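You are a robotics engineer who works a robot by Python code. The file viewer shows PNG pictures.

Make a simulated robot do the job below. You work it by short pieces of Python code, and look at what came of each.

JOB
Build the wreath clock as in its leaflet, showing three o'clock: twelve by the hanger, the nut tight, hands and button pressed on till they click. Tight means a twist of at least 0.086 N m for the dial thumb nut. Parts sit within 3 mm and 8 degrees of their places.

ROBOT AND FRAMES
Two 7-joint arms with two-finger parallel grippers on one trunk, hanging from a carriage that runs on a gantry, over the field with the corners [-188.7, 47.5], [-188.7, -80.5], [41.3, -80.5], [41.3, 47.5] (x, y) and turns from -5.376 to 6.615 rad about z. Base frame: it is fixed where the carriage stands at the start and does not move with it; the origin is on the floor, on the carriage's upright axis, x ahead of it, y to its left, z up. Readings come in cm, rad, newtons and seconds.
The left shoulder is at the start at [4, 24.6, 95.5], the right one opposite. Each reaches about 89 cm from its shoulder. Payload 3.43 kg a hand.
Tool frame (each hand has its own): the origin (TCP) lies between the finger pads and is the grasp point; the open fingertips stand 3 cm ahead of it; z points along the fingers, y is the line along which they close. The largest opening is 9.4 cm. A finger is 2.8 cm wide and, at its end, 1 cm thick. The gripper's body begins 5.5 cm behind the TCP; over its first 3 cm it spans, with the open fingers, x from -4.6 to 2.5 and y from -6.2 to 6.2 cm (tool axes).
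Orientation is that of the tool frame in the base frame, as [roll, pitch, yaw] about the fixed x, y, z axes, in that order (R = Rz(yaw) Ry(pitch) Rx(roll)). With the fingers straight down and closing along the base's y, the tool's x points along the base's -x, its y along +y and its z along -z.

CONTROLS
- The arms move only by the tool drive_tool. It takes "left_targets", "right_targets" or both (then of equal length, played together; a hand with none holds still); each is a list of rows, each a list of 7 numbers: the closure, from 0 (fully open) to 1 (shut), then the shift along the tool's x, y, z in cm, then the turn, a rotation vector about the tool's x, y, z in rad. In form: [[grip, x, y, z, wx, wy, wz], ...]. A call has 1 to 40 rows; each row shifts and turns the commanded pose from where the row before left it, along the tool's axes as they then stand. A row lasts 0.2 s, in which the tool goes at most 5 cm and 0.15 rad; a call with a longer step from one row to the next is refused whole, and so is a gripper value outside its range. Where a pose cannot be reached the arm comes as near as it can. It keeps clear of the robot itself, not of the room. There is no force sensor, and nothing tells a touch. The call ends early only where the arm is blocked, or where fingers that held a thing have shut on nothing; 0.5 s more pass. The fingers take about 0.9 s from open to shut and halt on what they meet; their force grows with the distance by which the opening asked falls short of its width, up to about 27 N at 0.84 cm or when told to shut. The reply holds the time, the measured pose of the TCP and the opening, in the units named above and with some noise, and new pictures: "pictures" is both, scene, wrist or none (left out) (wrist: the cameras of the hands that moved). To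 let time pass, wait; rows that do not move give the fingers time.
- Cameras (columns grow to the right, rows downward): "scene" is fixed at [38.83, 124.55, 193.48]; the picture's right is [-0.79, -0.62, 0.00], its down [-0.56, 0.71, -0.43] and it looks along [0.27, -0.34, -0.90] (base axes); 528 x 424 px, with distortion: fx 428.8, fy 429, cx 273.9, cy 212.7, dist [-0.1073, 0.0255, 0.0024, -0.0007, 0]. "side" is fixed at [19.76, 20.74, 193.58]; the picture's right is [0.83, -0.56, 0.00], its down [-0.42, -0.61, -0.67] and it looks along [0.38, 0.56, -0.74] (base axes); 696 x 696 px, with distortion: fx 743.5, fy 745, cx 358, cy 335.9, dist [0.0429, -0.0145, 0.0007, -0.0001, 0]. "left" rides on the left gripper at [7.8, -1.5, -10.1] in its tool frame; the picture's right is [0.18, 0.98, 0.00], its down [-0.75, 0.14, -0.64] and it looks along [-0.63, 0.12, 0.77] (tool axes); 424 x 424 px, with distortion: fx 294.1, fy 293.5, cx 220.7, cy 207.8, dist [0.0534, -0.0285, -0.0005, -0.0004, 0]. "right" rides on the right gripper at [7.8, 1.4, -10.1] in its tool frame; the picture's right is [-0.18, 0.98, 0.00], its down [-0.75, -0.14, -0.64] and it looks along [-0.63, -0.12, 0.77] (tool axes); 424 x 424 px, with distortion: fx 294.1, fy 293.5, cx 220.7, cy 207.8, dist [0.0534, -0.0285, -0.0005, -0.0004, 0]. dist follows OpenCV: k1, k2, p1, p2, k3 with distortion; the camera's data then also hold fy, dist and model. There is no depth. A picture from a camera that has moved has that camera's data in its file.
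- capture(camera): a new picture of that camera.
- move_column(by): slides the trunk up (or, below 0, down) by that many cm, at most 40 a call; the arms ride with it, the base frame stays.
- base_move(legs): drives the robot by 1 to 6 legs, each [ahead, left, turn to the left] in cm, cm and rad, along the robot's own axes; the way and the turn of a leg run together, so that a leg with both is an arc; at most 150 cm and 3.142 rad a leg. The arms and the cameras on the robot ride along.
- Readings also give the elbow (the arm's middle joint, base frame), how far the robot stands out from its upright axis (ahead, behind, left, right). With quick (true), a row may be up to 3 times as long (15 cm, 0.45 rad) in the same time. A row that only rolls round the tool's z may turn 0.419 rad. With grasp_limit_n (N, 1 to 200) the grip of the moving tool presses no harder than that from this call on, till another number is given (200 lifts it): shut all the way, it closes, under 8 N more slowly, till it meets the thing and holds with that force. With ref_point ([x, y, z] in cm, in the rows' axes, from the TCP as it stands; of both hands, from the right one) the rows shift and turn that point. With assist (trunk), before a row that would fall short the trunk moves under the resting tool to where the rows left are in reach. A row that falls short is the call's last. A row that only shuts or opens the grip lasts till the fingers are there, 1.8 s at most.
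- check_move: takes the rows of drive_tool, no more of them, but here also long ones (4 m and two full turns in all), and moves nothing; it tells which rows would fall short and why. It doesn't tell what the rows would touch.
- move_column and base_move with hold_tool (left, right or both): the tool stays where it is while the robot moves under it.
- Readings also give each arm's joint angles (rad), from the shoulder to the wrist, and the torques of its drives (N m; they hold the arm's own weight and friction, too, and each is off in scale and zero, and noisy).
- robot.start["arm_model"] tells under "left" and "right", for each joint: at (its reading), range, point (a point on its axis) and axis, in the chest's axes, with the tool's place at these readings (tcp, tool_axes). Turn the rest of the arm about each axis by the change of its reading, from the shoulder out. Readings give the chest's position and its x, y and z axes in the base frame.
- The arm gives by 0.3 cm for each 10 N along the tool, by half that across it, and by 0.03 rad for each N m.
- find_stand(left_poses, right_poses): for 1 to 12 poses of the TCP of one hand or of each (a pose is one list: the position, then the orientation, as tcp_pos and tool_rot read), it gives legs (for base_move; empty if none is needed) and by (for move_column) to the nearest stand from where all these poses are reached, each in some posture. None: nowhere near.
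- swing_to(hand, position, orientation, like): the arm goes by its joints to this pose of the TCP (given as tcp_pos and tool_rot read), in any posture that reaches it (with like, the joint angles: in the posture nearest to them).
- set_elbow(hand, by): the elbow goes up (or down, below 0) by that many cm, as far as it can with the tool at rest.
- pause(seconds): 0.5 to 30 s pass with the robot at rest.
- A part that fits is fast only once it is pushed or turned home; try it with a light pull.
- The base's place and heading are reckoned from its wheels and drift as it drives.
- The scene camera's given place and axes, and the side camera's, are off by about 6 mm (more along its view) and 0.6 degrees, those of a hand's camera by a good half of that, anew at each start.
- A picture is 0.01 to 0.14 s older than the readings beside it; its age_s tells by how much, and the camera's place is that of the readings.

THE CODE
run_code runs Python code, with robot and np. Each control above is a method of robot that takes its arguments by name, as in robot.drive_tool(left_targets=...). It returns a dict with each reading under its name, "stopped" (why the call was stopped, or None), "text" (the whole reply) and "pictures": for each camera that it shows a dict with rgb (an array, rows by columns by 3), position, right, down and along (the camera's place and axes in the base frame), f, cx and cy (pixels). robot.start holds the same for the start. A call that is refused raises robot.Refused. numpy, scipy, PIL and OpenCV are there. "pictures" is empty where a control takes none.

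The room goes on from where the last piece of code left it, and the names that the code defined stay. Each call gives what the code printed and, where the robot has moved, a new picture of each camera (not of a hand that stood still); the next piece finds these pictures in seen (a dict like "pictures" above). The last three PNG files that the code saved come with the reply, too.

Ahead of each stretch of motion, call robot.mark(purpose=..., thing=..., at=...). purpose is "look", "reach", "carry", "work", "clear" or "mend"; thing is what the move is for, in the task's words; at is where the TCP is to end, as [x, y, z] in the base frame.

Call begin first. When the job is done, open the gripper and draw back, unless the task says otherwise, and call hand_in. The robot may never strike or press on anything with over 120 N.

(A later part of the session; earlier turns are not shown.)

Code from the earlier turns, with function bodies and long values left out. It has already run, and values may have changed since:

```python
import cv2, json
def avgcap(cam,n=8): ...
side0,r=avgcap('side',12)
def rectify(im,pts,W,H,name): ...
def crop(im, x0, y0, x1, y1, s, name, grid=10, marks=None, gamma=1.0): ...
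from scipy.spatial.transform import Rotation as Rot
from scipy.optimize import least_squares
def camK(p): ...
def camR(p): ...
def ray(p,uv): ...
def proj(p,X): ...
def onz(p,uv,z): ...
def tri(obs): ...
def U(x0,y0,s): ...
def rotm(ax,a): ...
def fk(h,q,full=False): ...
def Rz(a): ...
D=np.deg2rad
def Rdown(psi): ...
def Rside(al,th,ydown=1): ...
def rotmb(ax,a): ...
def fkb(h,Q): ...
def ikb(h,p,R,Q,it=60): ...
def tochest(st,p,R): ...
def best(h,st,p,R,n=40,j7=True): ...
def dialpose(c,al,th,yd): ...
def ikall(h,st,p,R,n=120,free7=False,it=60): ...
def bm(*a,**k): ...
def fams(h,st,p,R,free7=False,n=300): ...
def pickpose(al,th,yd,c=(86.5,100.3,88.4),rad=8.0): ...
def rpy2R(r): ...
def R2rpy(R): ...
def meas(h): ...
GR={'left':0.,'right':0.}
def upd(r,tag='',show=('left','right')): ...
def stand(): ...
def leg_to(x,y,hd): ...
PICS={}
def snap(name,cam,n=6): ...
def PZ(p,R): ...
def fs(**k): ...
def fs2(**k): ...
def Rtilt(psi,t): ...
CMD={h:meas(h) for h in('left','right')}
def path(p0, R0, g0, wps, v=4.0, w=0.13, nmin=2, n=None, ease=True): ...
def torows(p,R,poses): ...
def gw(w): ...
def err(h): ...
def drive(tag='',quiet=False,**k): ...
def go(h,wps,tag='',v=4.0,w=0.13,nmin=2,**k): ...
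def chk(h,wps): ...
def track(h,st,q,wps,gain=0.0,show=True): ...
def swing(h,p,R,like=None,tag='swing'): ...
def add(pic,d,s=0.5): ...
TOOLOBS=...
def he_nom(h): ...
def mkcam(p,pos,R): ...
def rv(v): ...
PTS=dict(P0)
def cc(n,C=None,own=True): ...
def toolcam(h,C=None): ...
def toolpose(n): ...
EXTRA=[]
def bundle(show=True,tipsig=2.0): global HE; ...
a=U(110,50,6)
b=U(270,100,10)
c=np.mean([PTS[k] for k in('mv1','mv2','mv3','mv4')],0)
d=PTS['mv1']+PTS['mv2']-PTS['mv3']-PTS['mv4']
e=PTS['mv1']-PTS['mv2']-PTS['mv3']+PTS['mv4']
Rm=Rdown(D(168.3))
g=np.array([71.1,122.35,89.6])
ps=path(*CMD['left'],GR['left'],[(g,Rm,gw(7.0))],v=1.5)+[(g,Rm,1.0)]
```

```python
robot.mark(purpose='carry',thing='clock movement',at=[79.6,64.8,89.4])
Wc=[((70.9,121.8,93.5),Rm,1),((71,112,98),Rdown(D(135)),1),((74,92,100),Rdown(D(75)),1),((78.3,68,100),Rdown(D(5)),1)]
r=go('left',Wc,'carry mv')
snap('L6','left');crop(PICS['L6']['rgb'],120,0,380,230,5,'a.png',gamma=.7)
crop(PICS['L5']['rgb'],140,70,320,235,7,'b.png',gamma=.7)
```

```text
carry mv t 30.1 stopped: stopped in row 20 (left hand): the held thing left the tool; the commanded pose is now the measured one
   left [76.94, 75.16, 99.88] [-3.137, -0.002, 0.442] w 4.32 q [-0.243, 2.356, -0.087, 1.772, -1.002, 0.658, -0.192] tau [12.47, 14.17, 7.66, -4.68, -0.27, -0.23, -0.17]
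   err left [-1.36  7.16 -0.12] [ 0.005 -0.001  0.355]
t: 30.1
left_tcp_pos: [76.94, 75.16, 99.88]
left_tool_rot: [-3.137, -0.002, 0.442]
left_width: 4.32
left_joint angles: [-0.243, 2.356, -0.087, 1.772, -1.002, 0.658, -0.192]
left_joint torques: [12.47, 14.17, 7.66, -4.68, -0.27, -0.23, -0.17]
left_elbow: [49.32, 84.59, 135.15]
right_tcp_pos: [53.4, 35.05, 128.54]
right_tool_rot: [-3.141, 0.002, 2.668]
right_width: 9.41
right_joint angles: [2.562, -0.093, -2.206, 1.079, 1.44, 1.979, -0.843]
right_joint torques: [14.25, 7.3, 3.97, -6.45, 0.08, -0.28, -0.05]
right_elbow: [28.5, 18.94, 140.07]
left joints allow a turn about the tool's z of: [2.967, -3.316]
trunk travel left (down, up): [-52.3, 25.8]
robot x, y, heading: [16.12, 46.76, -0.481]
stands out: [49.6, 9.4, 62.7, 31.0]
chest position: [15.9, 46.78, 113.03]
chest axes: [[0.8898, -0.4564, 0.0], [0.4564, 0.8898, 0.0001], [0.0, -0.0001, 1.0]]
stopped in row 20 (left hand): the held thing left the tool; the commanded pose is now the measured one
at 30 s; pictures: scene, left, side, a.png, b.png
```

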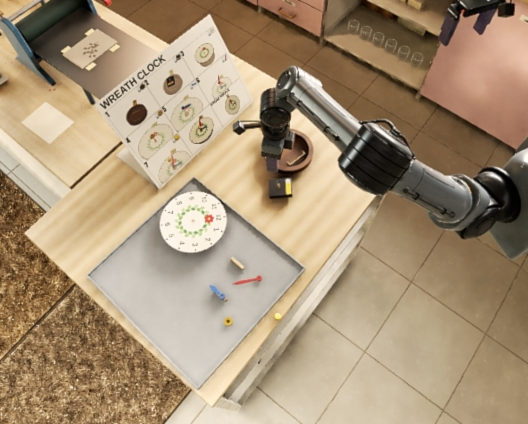

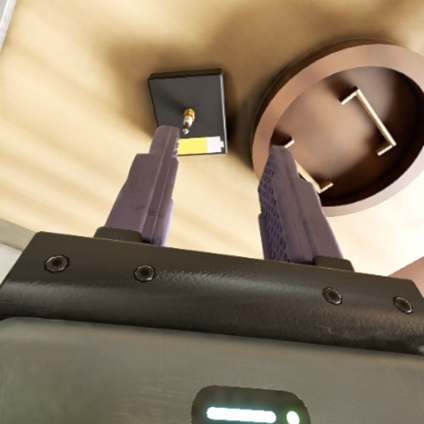

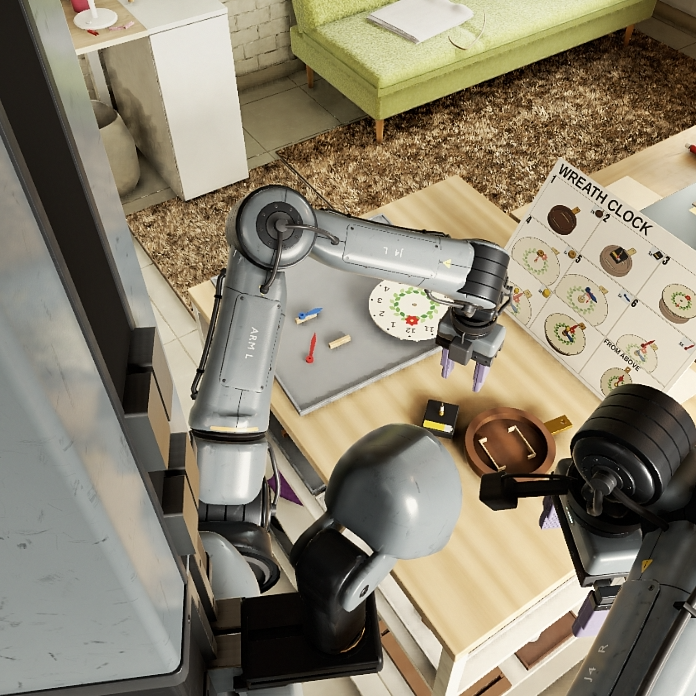

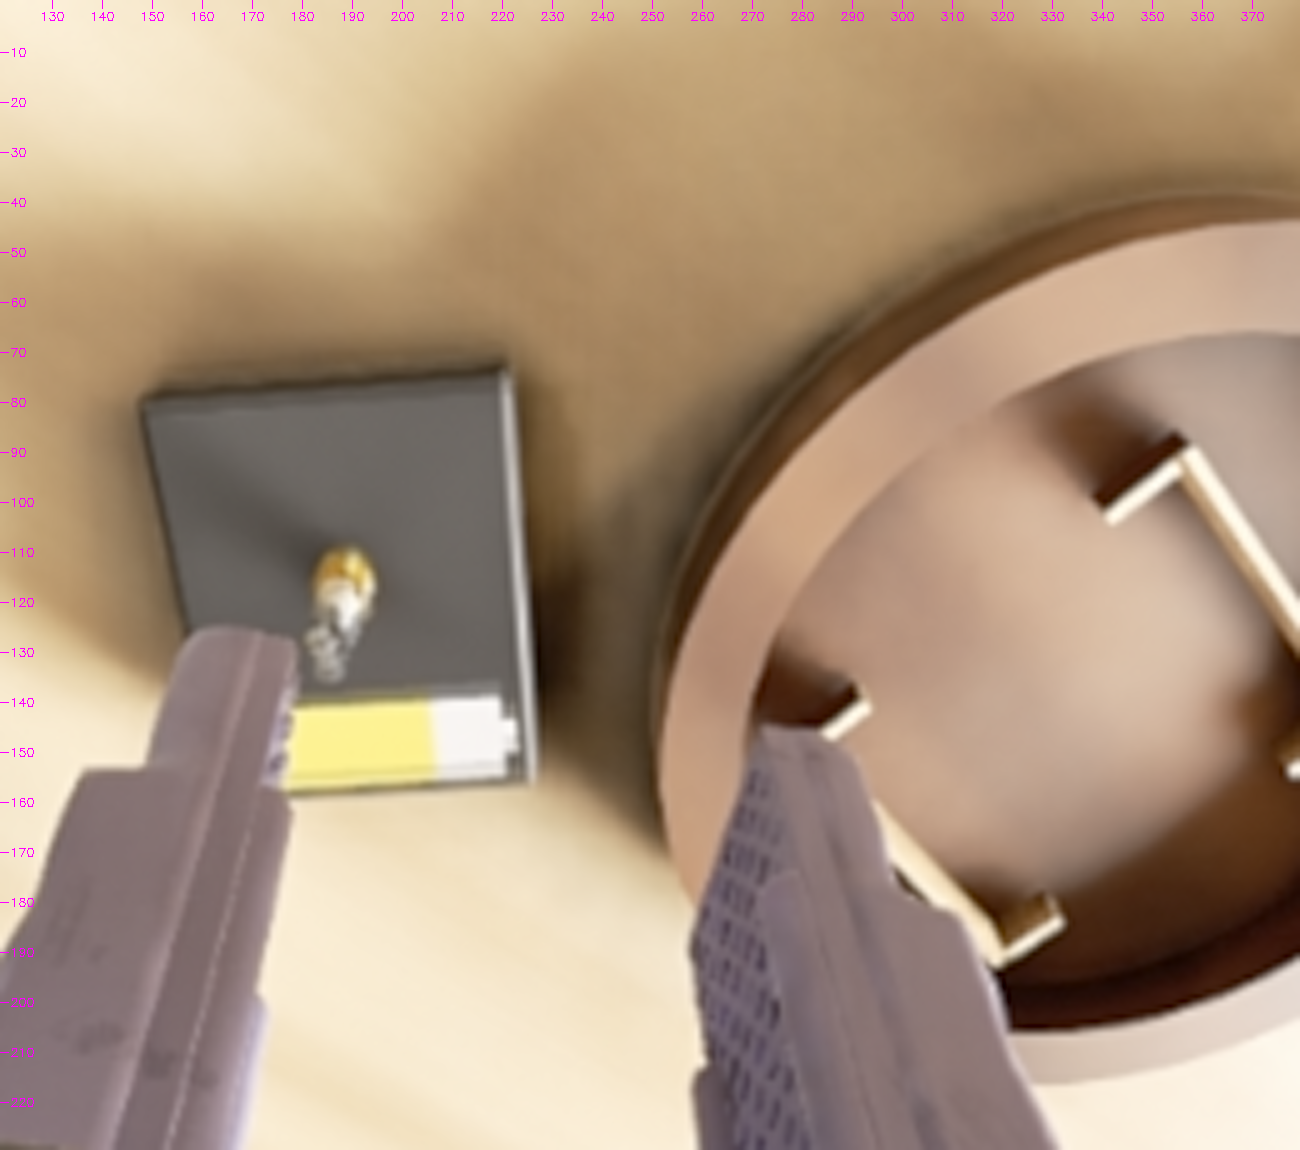

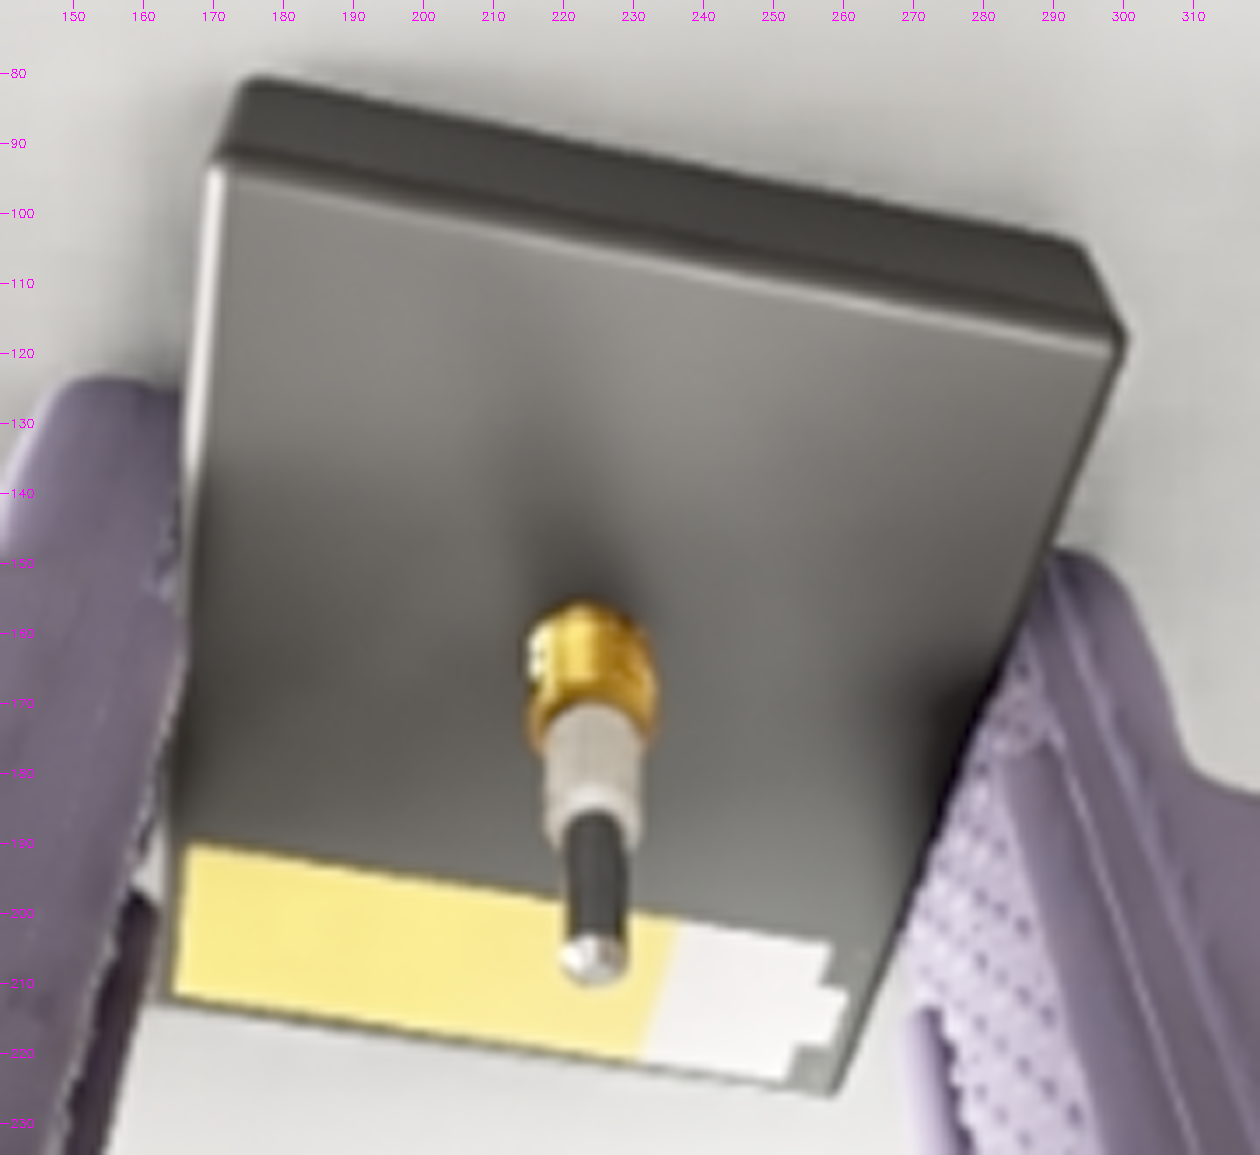

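```python
snap('L6','left');snap('S6','scene');snap('D6','side')
crop(PICS['L6']['rgb'],130,30,424,230,5,'a.png',gamma=.7)
d=np.abs(PICS['D6']['rgb']-side0['rgb'])*3
crop(np.concatenate([PICS['D6']['rgb'][385:500,410:590],d[385:500,410:590]],0),0,0,180,230,5,'b.png',grid=0)
```

```text
at 30 s; pictures: a.png, b.png
```

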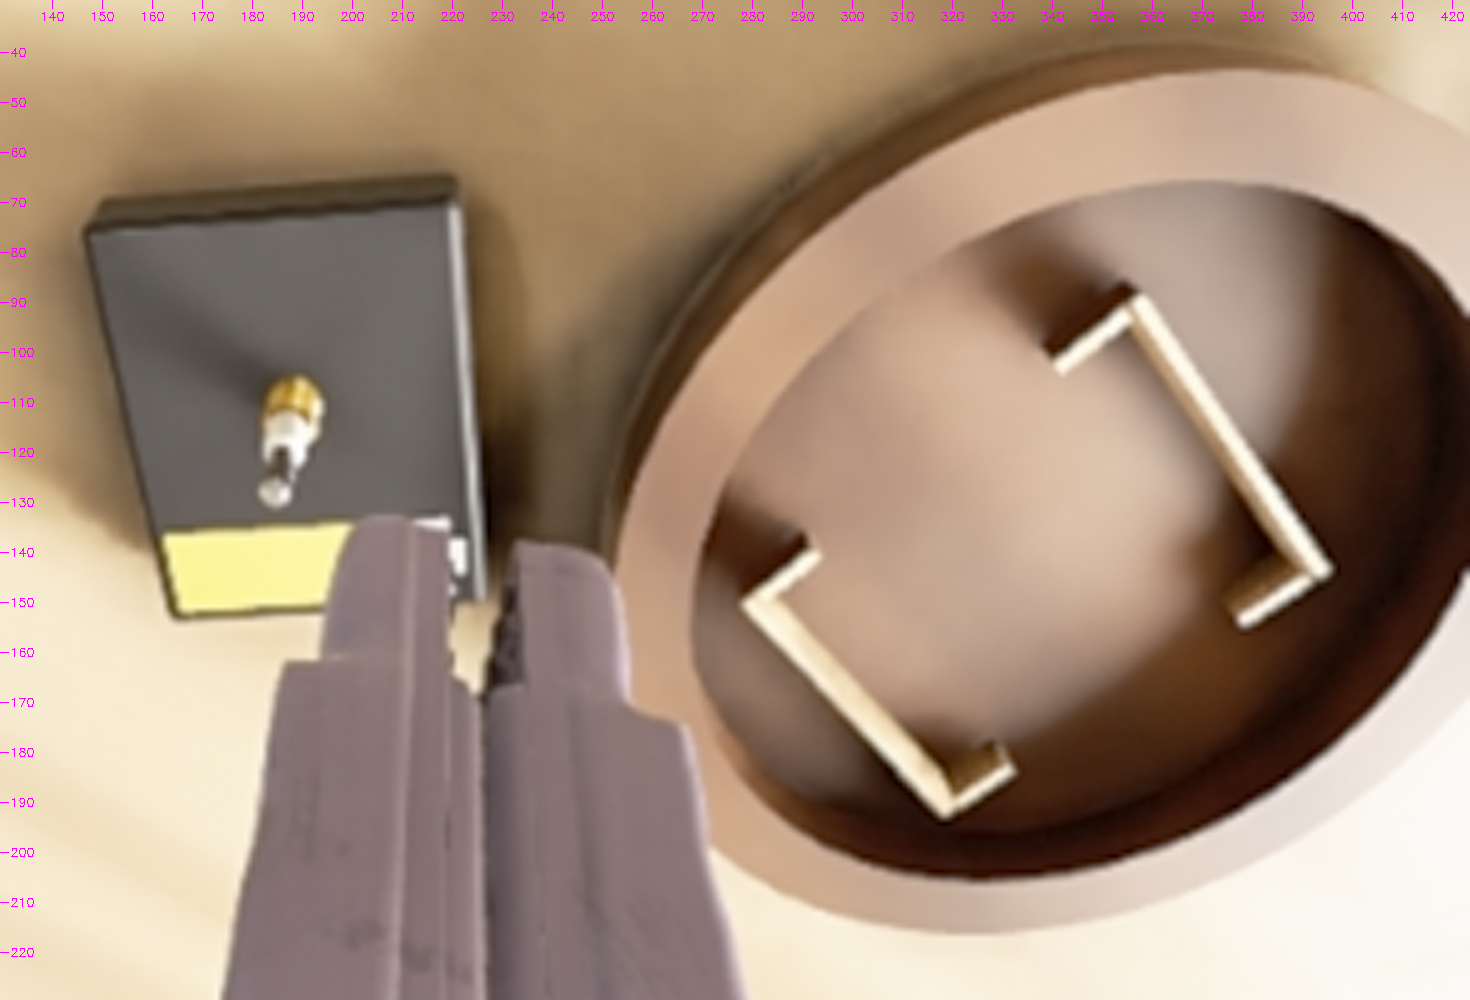

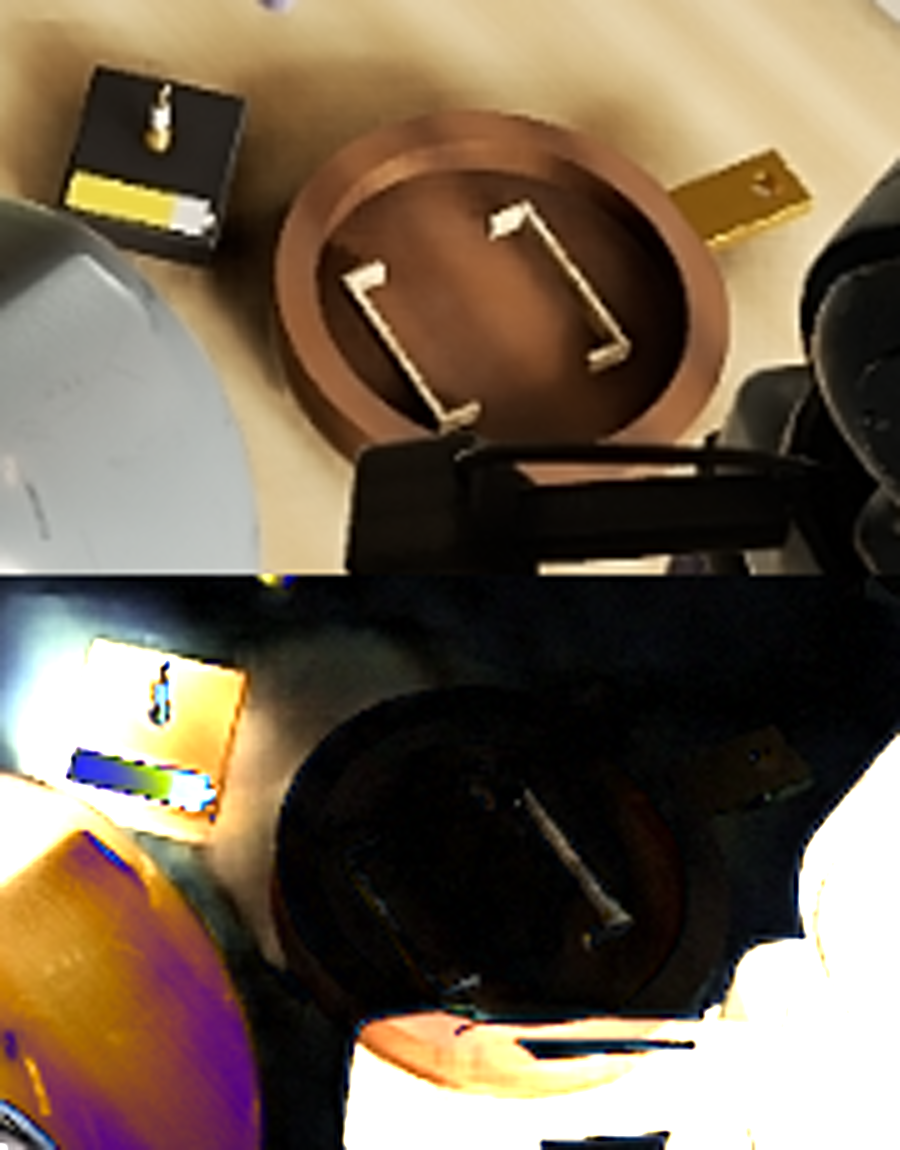

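```python
r=robot.check_move(left_targets=[[1,0,0,0,0,0,0]]);print({k:v for k,v in r.items() if k!='pictures'})
if 'left_width' not in r:
    robot.mark(purpose='mend',thing='clock movement',at=[76,77,88.8])
    r=upd(robot.pause(seconds=0.5),'pause',show=('left',))
snap('L6b','left')
print(np.abs(PICS['L6b']['rgb']-PICS['L6']['rgb']).max(),toolpose('L6')[0],toolpose('L6b')[0])
crop(PICS['L6b']['rgb'],170,120,290,260,8,'a.png',gamma=.7)
crop(PICS['L6b']['rgb'],265,75,410,205,9,'b.png',gamma=1.0)
```

```text
{'stopped': None, 'text': 'every row is in reach', 'every row is in reach': ''}
pause t 31.0 stopped: None
   left [76.94, 75.16, 99.88] [-3.137, -0.002, 0.442] w 0.01 q [-0.243, 2.356, -0.089, 1.772, -1.002, 0.658, -0.192] tau [12.65, 14.15, 7.23, -4.29, -0.32, -0.3, -0.07]
193.33333 [77.063 75.011 99.914] [77.052 75.021 99.896]
at 31 s; pictures: scene, left, side, a.png, b.png
```

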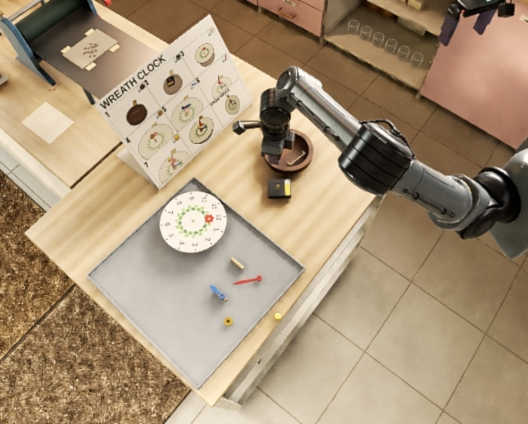

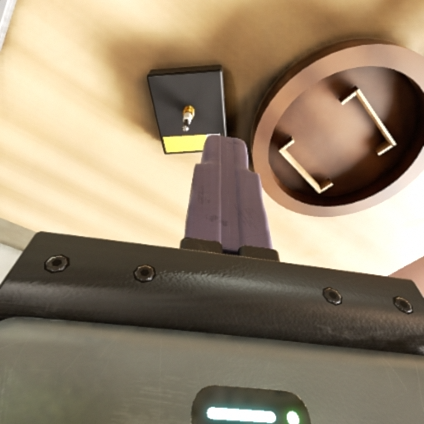

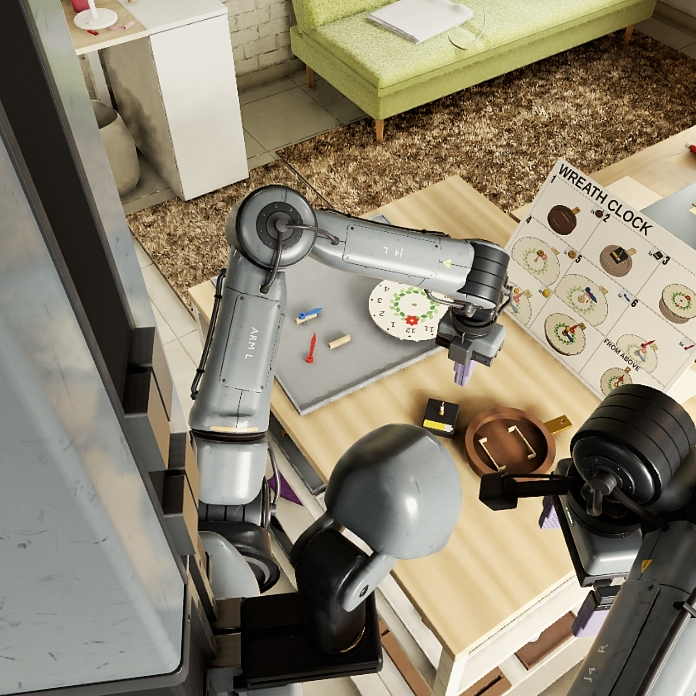

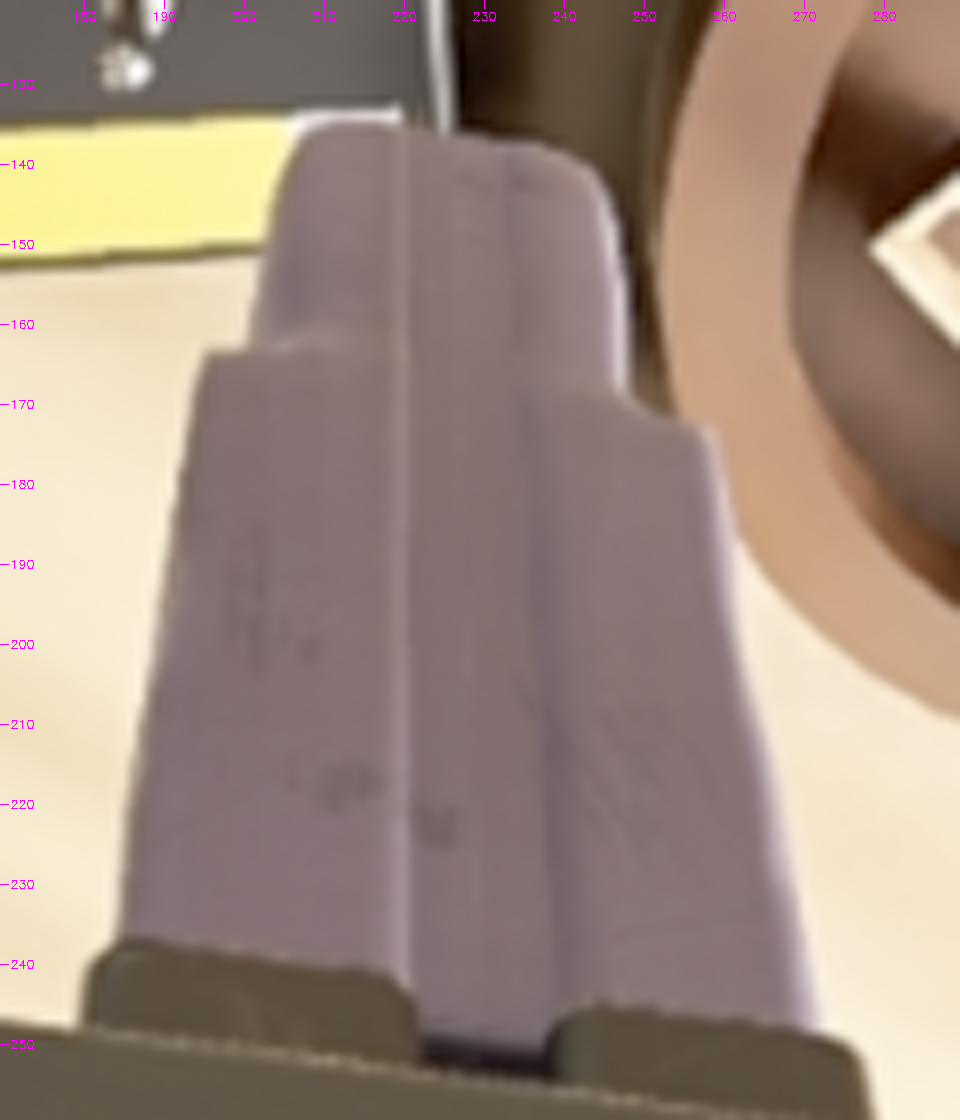

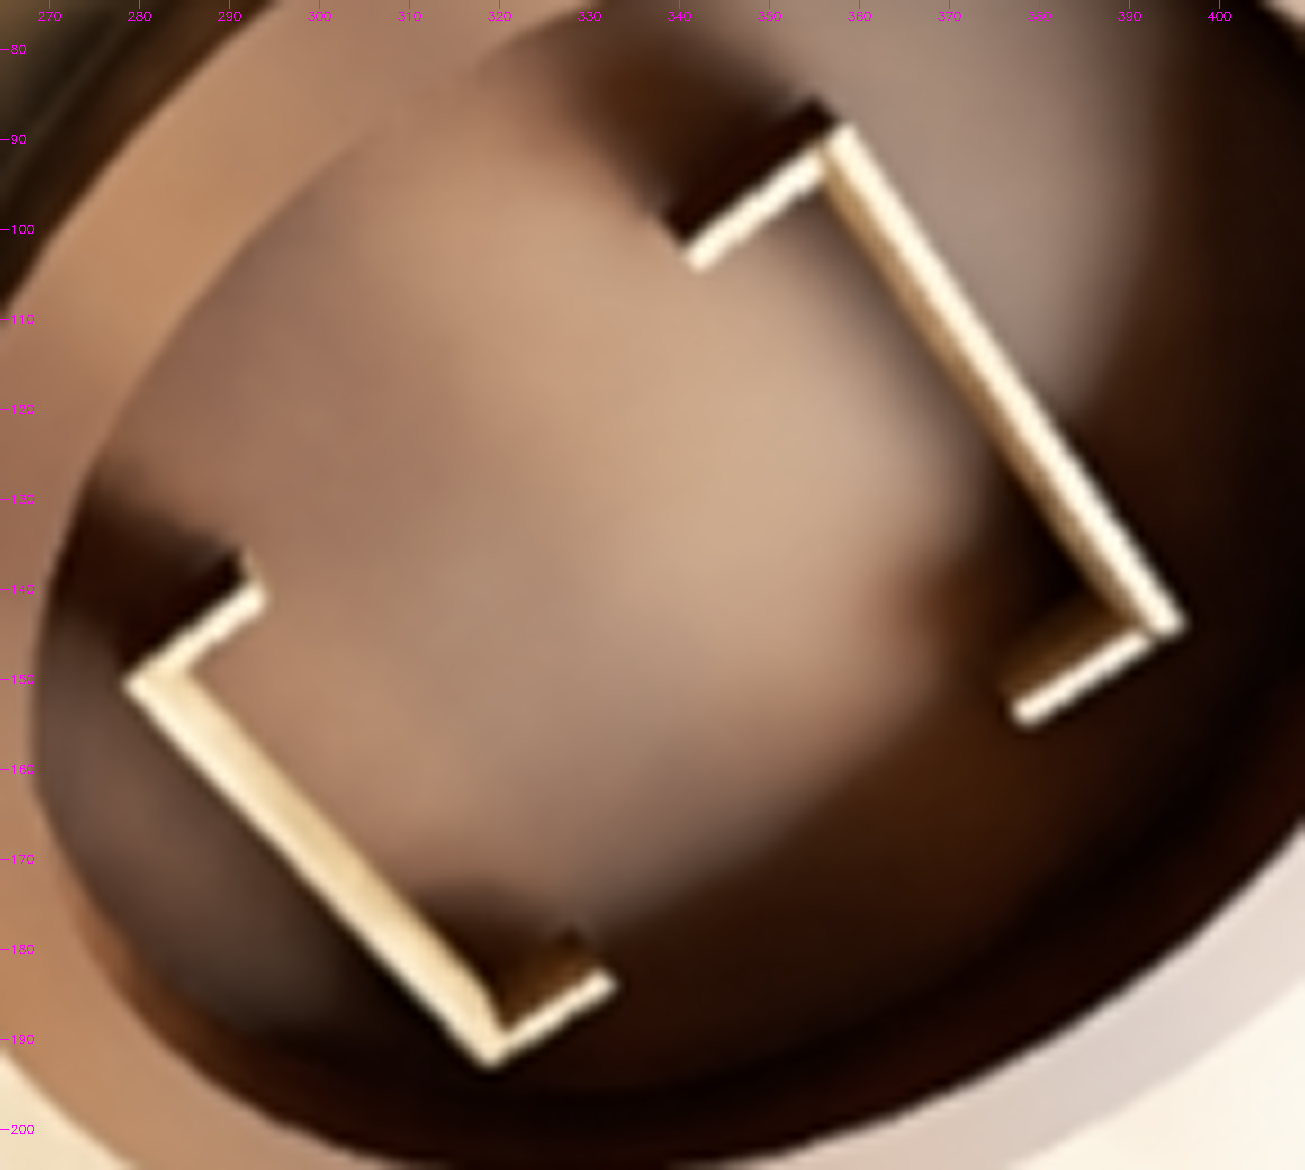

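```python
b=U(265,75,9);a=U(130,30,5);dd=U(410,385,5)
add('L6b',{'br1':b(848,119),'br2':b(1188,627),'br3':b(490,1070),'br4':b(121,683)},0.4)
add('L6',{'n2':a(82,231),'n1':a(463,200),'n3':a(171,621),'n4':a(487,601)},0.7)
add('L6',{'nb1':a(162,534),'nb2':a(177,613)},0.4)
add('D6',{'n2':dd(96,65),'n1':dd(247,97),'n3':dd(60,205),'n4':dd(216,242)},0.7)
add('D6',{'nb1':dd(72,171),'nb2':dd(64,203)},0.6)
EXTRA.append(lambda P:(np.array([P[k][2] for k in('n1','n2','n3','n4','nb1')])-P['nb2'][2])/0.03)
EXTRA.append(lambda P:[(np.linalg.norm(P['n%d'%i]-P['n%d'%j])-np.linalg.norm(P['mv%d'%i]-P['mv%d'%j]))/0.03 for i,j in((1,2),(2,3),(3,4),(4,1),(1,3),(2,4))])
EXTRA.append(lambda P:(np.array([P[k][2] for k in('br1','br2','br3')])-P['br4'][2])/0.02)
bundle(show=['n1','n2','n3','n4','nb1','nb2','br1','br2','br3','br4','mv1','mv1b','hanghole'])
for pre in('n','br'):
    c=np.mean([PTS[pre+k] for k in '1234'],0);d=PTS[pre+'1']+PTS[pre+'2']-PTS[pre+'3']-PTS[pre+'4'];e=PTS[pre+'1']-PTS[pre+'2']-PTS[pre+'3']+PTS[pre+'4']
    print(pre,c,np.degrees(np.arctan2(d[1],d[0])),np.degrees(np.arctan2(e[1],e[0])),np.linalg.norm(d)/2,np.linalg.norm(e)/2)
```

```text
cost 32.532661675869164 201
scene [-0.404 -0.219  0.13   0.006  0.009  0.004] +- [0.506 0.53  0.244 0.004 0.004 0.003]
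side [-0.234  0.356  0.08  -0.006 -0.003 -0.003] +- [0.424 0.431 0.271 0.003 0.003 0.002]
left [-0.022  0.023 -0.053  0.     0.002 -0.002] +- [0.049 0.055 0.1   0.002 0.002 0.001]
right [-0.354  0.35   1.125 -0.003 -0.002 -0.001] +- [0.103 0.101 0.137 0.006 0.006 0.005]
e0 [0.039 0.009 0.   ] +- [0.287 0.331 0.009]
e1 [-0.157  0.065  0.   ] +- [0.145 0.181 0.002]
left tips [[1.1, 0.6], [1.3, 1.9], [0.2, -0.0], [-0.2, 1.4], [1.0, -0.0], [-0.5, -0.8]]
right tips [[0.4, -0.6], [1.5, 1.1], [-1.3, -0.8], [-0.9, 1.2]]
mv1 [ 68.47 125.68  87.85] [0.07 0.05 0.12] {'D0': [-0.1, -0.9], 'L1': [0.7, -0.1], 'L3': [0.9, 0.1], 'L4': [-0.4, -0.3], 'S0': [-1.0, 0.2]}
hanghole [90.25 62.92 88.4 ] [0.14 0.09 0.22] {'D0': [0.1, 0.0], 'L1': [0.3, 0.2], 'L2': [-0.0, -0.0], 'S0': [0.0, -0.0]}
br1 [83.43 67.29 87.61] [0.05 0.06 0.13] {'D0': [-0.4, -0.4], 'L1': [-0.5, 0.1], 'L2': [-0.1, -0.2], 'L6b': [0.0, 0.0], 'S0': [-0.2, -0.1]}
br2 [82.37 61.01 87.62] [0.06 0.08 0.13] {'D0': [0.2, -0.1], 'L1': [-0.6, -0.0], 'L2': [-0.6, -0.5], 'L6b': [-0.1, -0.1], 'S0': [-0.1, -0.3]}
br3 [75.17 62.25 87.62] [0.07 0.07 0.13] {'D0': [-0.7, -0.1], 'L1': [-0.1, -0.2], 'L2': [-1.1, -0.1], 'L6b': [0.0, -0.2], 'S0': [0.4, -0.4]}
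br4 [76.23 68.51 87.62] [0.06 0.05 0.13] {'D0': [-0.4, -0.5], 'L1': [0.6, 0.2], 'L2': [-0.1, -0.2], 'L6b': [0.2, 0.1], 'S0': [-0.2, 0.2]}
mv1b [ 68.46 125.69  86.3 ] [0.07 0.05 0.16] {'L3': [0.2, -0.3], 'L4': [-0.4, 0.4]}
n2 [74.95 80.34 87.4 ] [0.06 0.05 0.13] {'D6': [0.2, -0.4], 'L6': [-0.2, -0.4]}
n1 [78.52 76.12 87.4 ] [0.05 0.05 0.13] {'D6': [0.7, 0.1], 'L6': [-0.4, 0.2]}
n3 [70.06 76.17 87.4 ] [0.06 0.06 0.13] {'D6': [-0.3, 0.4], 'L6': [0.2, 0.1]}
n4 [73.62 71.97 87.4 ] [0.07 0.06 0.13] {'D6': [0.1, 0.2], 'L6': [0.1, 0.1]}
nb1 [71.41 77.11 87.39] [0.06 0.05 0.13] {'D6': [0.3, -0.1], 'L6': [-0.0, 0.0]}
nb2 [70.26 76.18 87.4 ] [0.07 0.05 0.12] {'D6': [-0.2, 0.2], 'L6': [0.0, -0.0]}
n [74.29  76.148 87.397] 40.32713484897849 -49.708721316257446 6.423877899896876 5.518222878097833
br [79.301 64.767 87.617] -9.64998644762904 80.38365315931898 7.308410245462369 6.356270108515661
at 31 s; pictures: none, as the robot has not moved
```

```python
from scipy.ndimage import map_coordinates,gaussian_filter1d
def edge_search(img,uv,nrm,rad=3.0,chan=None,sign=0,sig=0.6):
    t=np.arange(-rad-1.5,rad+1.51,0.1);tan=np.c_[-nrm[:,1],nrm[:,0]];prof=0
    for o in(-0.7,0,0.7):
        X=uv[:,None]+t[None,:,None]*nrm[:,None]+o*tan[:,None]
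        prof=prof+np.stack([map_coordinates(img[...,c],[X[...,1],X[...,0]],order=1,mode='nearest') for c in range(3)],-1)/3
    g=gaussian_filter1d(prof,sig*10,axis=1,order=1)*10
    if chan is None and sign==0: m=np.linalg.norm(g,axis=2)
    else:
        m=g@np.array(chan if chan is not None else [.58,.58,.58],float);m=m*sign if sign else np.abs(m)
    m[:,np.abs(t)>rad]=-1;i=m.argmax(1);off=t[i];st_=m[np.arange(len(i)),i]
    H,Wd=img.shape[:2];ok=(np.abs(off)<rad-.15)&(uv[:,0]>3)&(uv[:,0]<Wd-4)&(uv[:,1]>3)&(uv[:,1]<H-4)
    return uv+off[:,None]*nrm,np.where(ok,st_,0)
def circ(c,r,a0=0,a1=360,n=90,R=None):
    a=D(np.linspace(a0,a1,n));u=np.c_[np.cos(a),np.sin(a),0*a];t=np.c_[-np.sin(a),np.cos(a),0*a]
    if R is not None:u=u@R.T;t=t@R.T
    return np.array(c)+r*u,t,u
def seg(a,b,out,n=15,m=0.1):
    a=np.array(a,float);b=np.array(b,float);s=np.linspace(m,1-m,n)[:,None];t=(b-a)/np.linalg.norm(b-a)
    return a+(b-a)*s,np.tile(t,(n,1)),np.tile(np.array(out,float),(n,1))
def efit(model,x0,prior=None,rads=(4,2.5,1.5),minst=6,verbose=True):
    # model(x)-> list of (cam,(pts,tan,out),opts)
    x=np.array(x0,float);x0=x.copy()
    for rad in rads:
        E=[]
        for cam,(P,T,O),o in model(x):
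            uv=proj(cam,P);t=proj(cam,P+.01*T)-uv;t/=np.linalg.norm(t,axis=1)[:,None];n=np.c_[t[:,1],-t[:,0]]
            s=np.sign(((proj(cam,P+.01*O)-uv)*n).sum(1));s[s==0]=1;n*=s[:,None]
            e,st_=edge_search(cam['rgb'],uv,n,min(rad,o.get('rad',99)),o.get('chan'),o.get('sign',0));ok=st_>o.get('minst',minst)
            if 'mask' in cam: ok&=~cam['mask'][np.clip(uv[:,1].round().astype(int),0,cam['mask'].shape[0]-1),np.clip(uv[:,0].round().astype(int),0,cam['mask'].shape[1]-1)]
            E.append((e,n,ok))
        def res(x): return [(((proj(cam,P)-e)*n).sum(1)[ok])*o.get('w',1) for (cam,(P,T,O),o),(e,n,ok) in zip(model(x),E)]
        def f(x): return np.concatenate(res(x)+([0.3*(x-x0)/np.array(prior)] if prior is not None else []))
        s=least_squares(f,x,loss='cauchy' if rad<2 else 'soft_l1',f_scale=.4);x=s.x
    sd=0.4*np.sqrt(np.diag(np.linalg.pinv(s.jac.T@s.jac)))
    if verbose: print('fit',x.round(3),'sd',sd.round(3),[(len(r),round(float(np.median(r)),2),round(float(np.median(np.abs(r))),2)) for r in res(x) if len(r)])
    return x
def overlay(model,x,cam,box,s,name,gamma=.8):
    M=np.concatenate([proj(c,P[0]) for c,P,o in model(x) if c['rgb'] is cam['rgb']]);crop(cam['rgb'],*box,s,name,marks=M,gamma=gamma)
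def fmask(h,w,grow=2):
    m=np.zeros((424,424),np.uint8);tc=toolcam(h)
    for s in(-1,1):
        for z0,z1,t0,t1 in((3,1.4,1.0,1.1),(1.5,-5,1.5,1.7)):
            P=[(x,s*y,z) for x in(-1.4,1.4) for z,t in((z0,t0),(z1,t1)) for y in(w/2-(0.35 if z0<2 else 0),w/2+t)]
            cv2.fillConvexPoly(m,cv2.convexHull(proj(tc,P).round().astype(np.int32)),1)
    cv2.fillConvexPoly(m,np.int32([[0,226],[424,276],[424,424],[0,424]] if h=='left' else [[0,280],[424,232],[424,424],[0,424]]),1)
    return cv2.dilate(m,np.ones((2*grow+1,2*grow+1),np.uint8))>0
def cm(n,w=None,tool=False):
    p=PICS[n];c=cc(n)
    if tool: c=toolcam(p['cam']);c['rgb']=p['rgb']
    if p['cam'] in('left','right'): c['mask']=fmask(p['cam'],p['state'][p['cam']+'_width'] if w is None else w)
    return c
cs={n:cm(n) for n in('L6b','L2','S0','D0','L1')}
def az(cam,c): d=np.array(cam['position'])-c;return np.degrees(np.arctan2(d[1],d[0]))
def casemodel(x):
    L=[]
    for n,c in cs.items():
        a=az(c,x[:3]);L.append((c,circ(x[:3],x[3],a+80,a+280,70),{}));L.append((c,circ(x[:3],x[4],a-100,a+100,60),{}))
        if n=='L6b': L.append((c,circ(x[:3],x[3],a-60,a+60,40),{'sign':-1}));L.append((c,circ(x[:3],x[4],a+100,a+260,40),{'sign':1}))
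    return L
xc=efit(casemodel,[79.3,64.77,88.4,7.6,6.3])
overlay(casemodel,xc,cs['L6b'],(240,30,424,225),6,'a.png');overlay(casemodel,xc,cs['D0'],(455,400,575,495),8,'b.png')
Rn=Rdown(D(40.3));cn=np.array([74.29,76.15,0])
for w in(5.5,6.0,6.3):
    print(w,[round(float(np.linalg.norm((cn+Rn@[x,w/2+t,0]-xc[:3])[:2])-xc[3]),2) for t in(1.05,1.55) for x in(-1.4,0,1.4)])
```

```text
fit [79.788 64.705 88.357  7.465  6.149] sd [0.004 0.006 0.009 0.005 0.004] [(39, -0.11, 0.11), (50, -0.04, 0.09), (34, -0.04, 0.09), (31, 0.0, 0.08), (69, 0.18, 0.18), (59, 0.12, 0.18), (70, 0.19, 0.29), (56, -0.09, 0.15), (62, -0.09, 0.31), (57, -0.1, 0.21), (66, -0.02, 0.15), (59, 0.1, 0.1)]
5.5 [1.21, 1.61, 2.19, 0.72, 1.14, 1.76]
6.0 [0.97, 1.37, 1.97, 0.48, 0.91, 1.54]
6.3 [0.82, 1.23, 1.84, 0.33, 0.77, 1.41]
at 31 s; pictures: a.png, b.png
```

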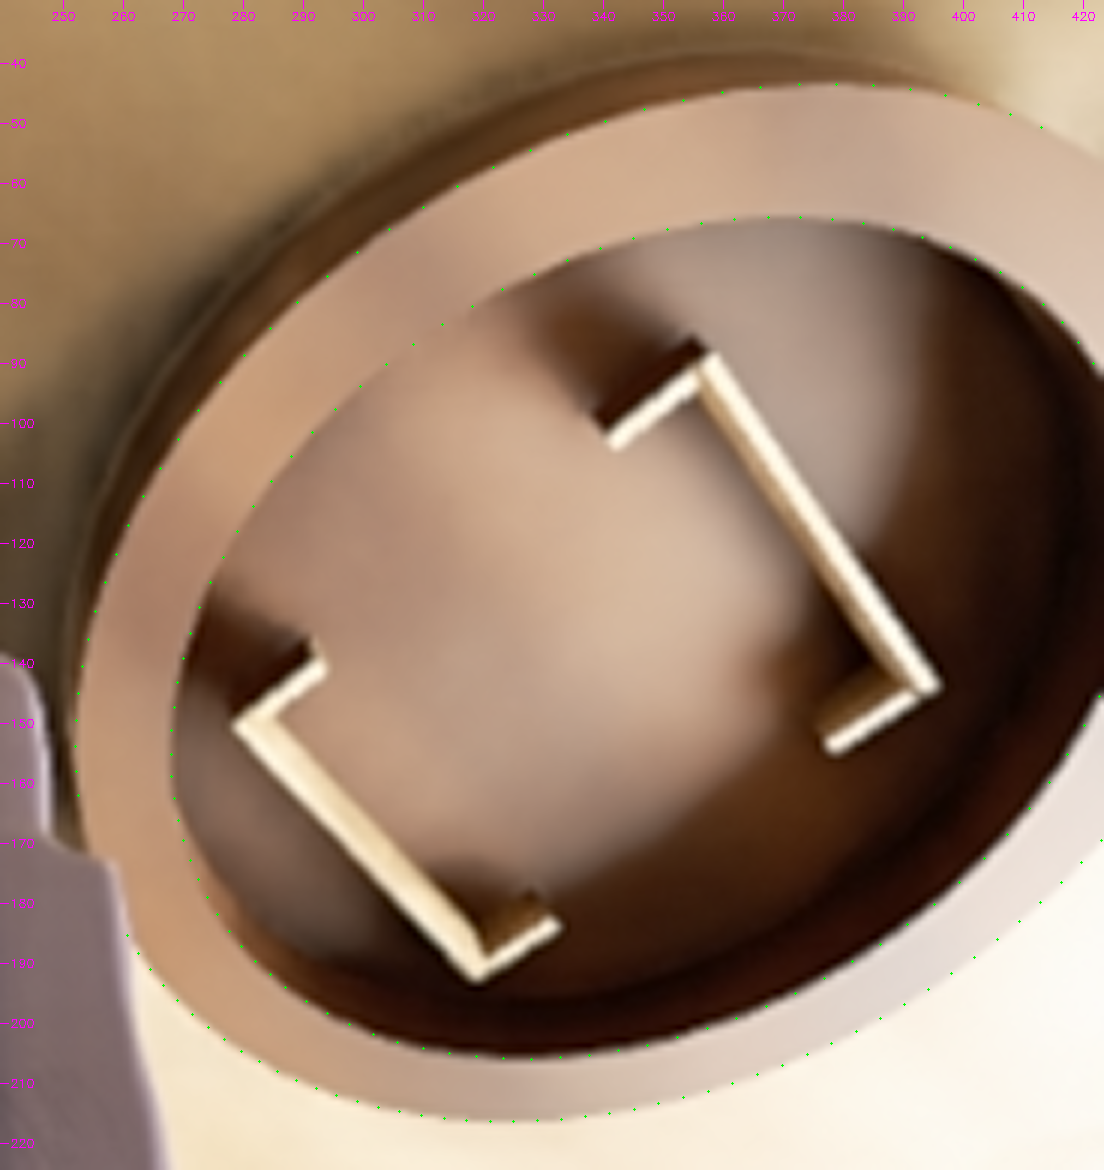

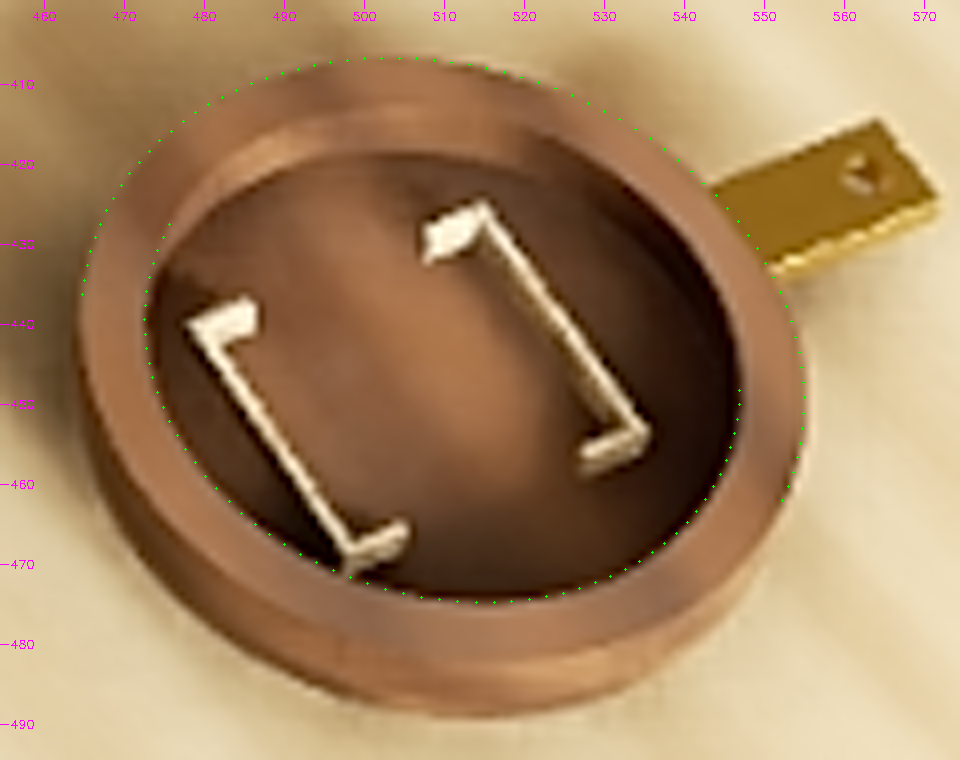

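```python
robot.mark(purpose='mend',thing='clock movement',at=[74.29,76.15,89.1])
CMD['left']=toolpose('L6b')
g=cn+[0,0,89.1];off=Rn@[0,-0.15,0];GR['left']=gw(6.5)
ps=path(*CMD['left'],GR['left'],[(g+off+[0,0,5],Rn,gw(6.5)),(g+off,Rn,gw(6.5))],v=1.4,w=0.07)+[(g,Rn,gw(6.5))]
r=drive('down',left=ps)
if not r['stopped'] and np.abs(err('left')[0]).max()<0.3:
    snap('L7','left')
    r=drive('grip',left=[(g,Rn,1.0)])
snap('L8','left');print(toolpose('L8')[0])
```

```text
down t 33.5 stopped: None
   left [74.24, 76.28, 89.14] [3.137, -0.001, 0.703] w 6.53 q [-0.298, 2.149, -0.131, 1.885, -0.948, 0.382, 0.098] tau [11.58, 15.23, 8.84, -2.87, -0.25, -0.27, -0.05]
   err left [-0.05  0.13  0.04] [-0.003 -0.004 -0.   ]
grip t 34.8 stopped: None
   left [74.28, 76.24, 89.17] [-3.14, 0.0, 0.703] w 5.49 q [-0.311, 2.154, -0.122, 1.881, -0.949, 0.387, 0.099] tau [11.61, 15.11, 8.43, -3.26, -0.27, -0.28, -0.17]
   err left [-0.01  0.09  0.07] [ 0.001  0.001 -0.   ]
[74.399 76.234 88.986]
at 35 s; pictures: scene, left, side
```

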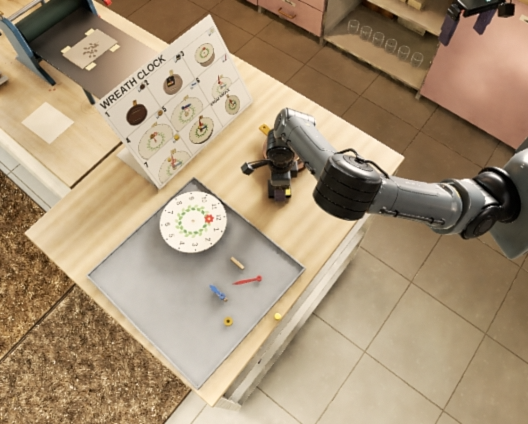

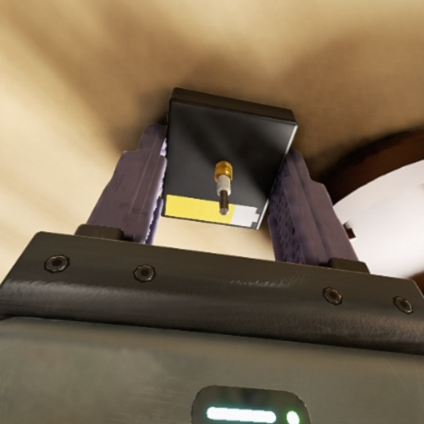

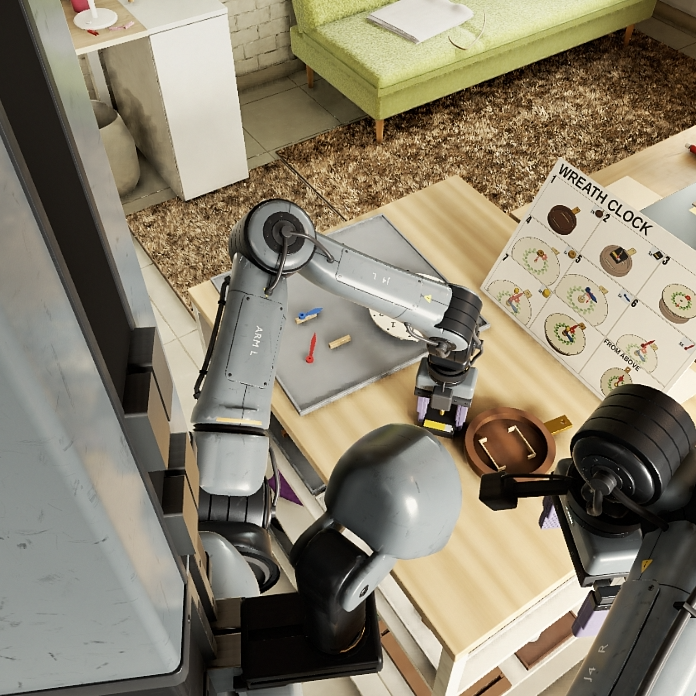

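```python
robot.mark(purpose='carry',thing='clock movement',at=[79.3,64.77,90.0])
Rc=Rdown(D(-9.65));cb=np.array([79.30,64.77,0])
r=go('left',[(cn+[0,0,92.6],Rn,1),(cn*.5+cb*.5+[0,0,93.6],Rdown(D(15)),1),(cb+[0,0,92.8],Rc,1)],'over case',v=2,w=0.1)
snap('L9','left');snap('D9','side')
for n in('L3','L4','L5','L6','L6b','L7','L8','L9'):
    s=PICS[n]['state'];t,R=toolpose(n);p,Rf=fk('left',s['left_joint angles']);M=np.array(s['chest axes']).T
    print(n,t,np.array(s['left_tcp_pos'])-t,M@p+[15.97,46.75,113.02]-t,Rot.from_matrix(rpy2R(s['left_tool_rot'])@R.T).as_rotvec(),R[:,2])
crop(PICS['L9']['rgb'],140,50,320,235,7,'a.png',gamma=.7)
crop(PICS['L8']['rgb'],140,50,320,235,7,'b.png',gamma=.7)
```

```text
over case t 37.6 stopped: None
   left [79.19, 64.92, 92.82] [-3.139, 0.001, -0.165] w 5.49 q [-0.625, 2.354, 0.262, 1.726, -0.956, 0.522, -0.579] tau [17.33, 10.13, 8.41, -3.72, -0.29, -0.38, -0.06]
   err left [-0.11  0.15  0.02] [0.003 0.001 0.003]
L3 [ 63.002 113.012 101.934] [-0.072  0.028  0.026] [-0.006 -0.033  0.128] [ 0.001 -0.    -0.   ] [ 0.137 -0.027 -0.99 ]
L4 [ 70.996 122.368  93.336] [-0.136 -0.058 -0.066] [-0.04   0.013 -0.059] [-0.001  0.     0.001] [ 0.001  0.001 -1.   ]
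L5 [ 71.141 122.307  89.566] [0.039 0.053 0.024] [0.098 0.093 0.191] [-0.002 -0.001 -0.001] [-0.     0.001 -1.   ]
L6 [77.04  75.033 99.912] [-0.1    0.127 -0.032] [-0.088  0.043 -0.026] [-0.    -0.001  0.001] [-0.001  0.005 -1.   ]
L6b [77.029 75.042 99.893] [-0.089  0.118 -0.013] [-0.101  0.098 -0.055] [-0.001 -0.001  0.001] [-0.002  0.006 -1.   ]
L7 [74.251 76.216 89.146] [-0.011  0.064 -0.006] [0.041 0.092 0.034] [ 0.001 -0.001 -0.002] [ 0.003 -0.004 -1.   ]
L8 [74.399 76.234 88.986] [-0.119  0.006  0.184] [-0.08  -0.018  0.155] [-0.001  0.001 -0.001] [-0.     0.002 -1.   ]
L9 [79.397 64.789 92.734] [-0.207  0.131  0.086] [-0.116  0.091  0.015] [ 0.     0.004 -0.002] [ 0.003  0.002 -1.   ]
at 38 s; pictures: scene, left, side, a.png, b.png
```

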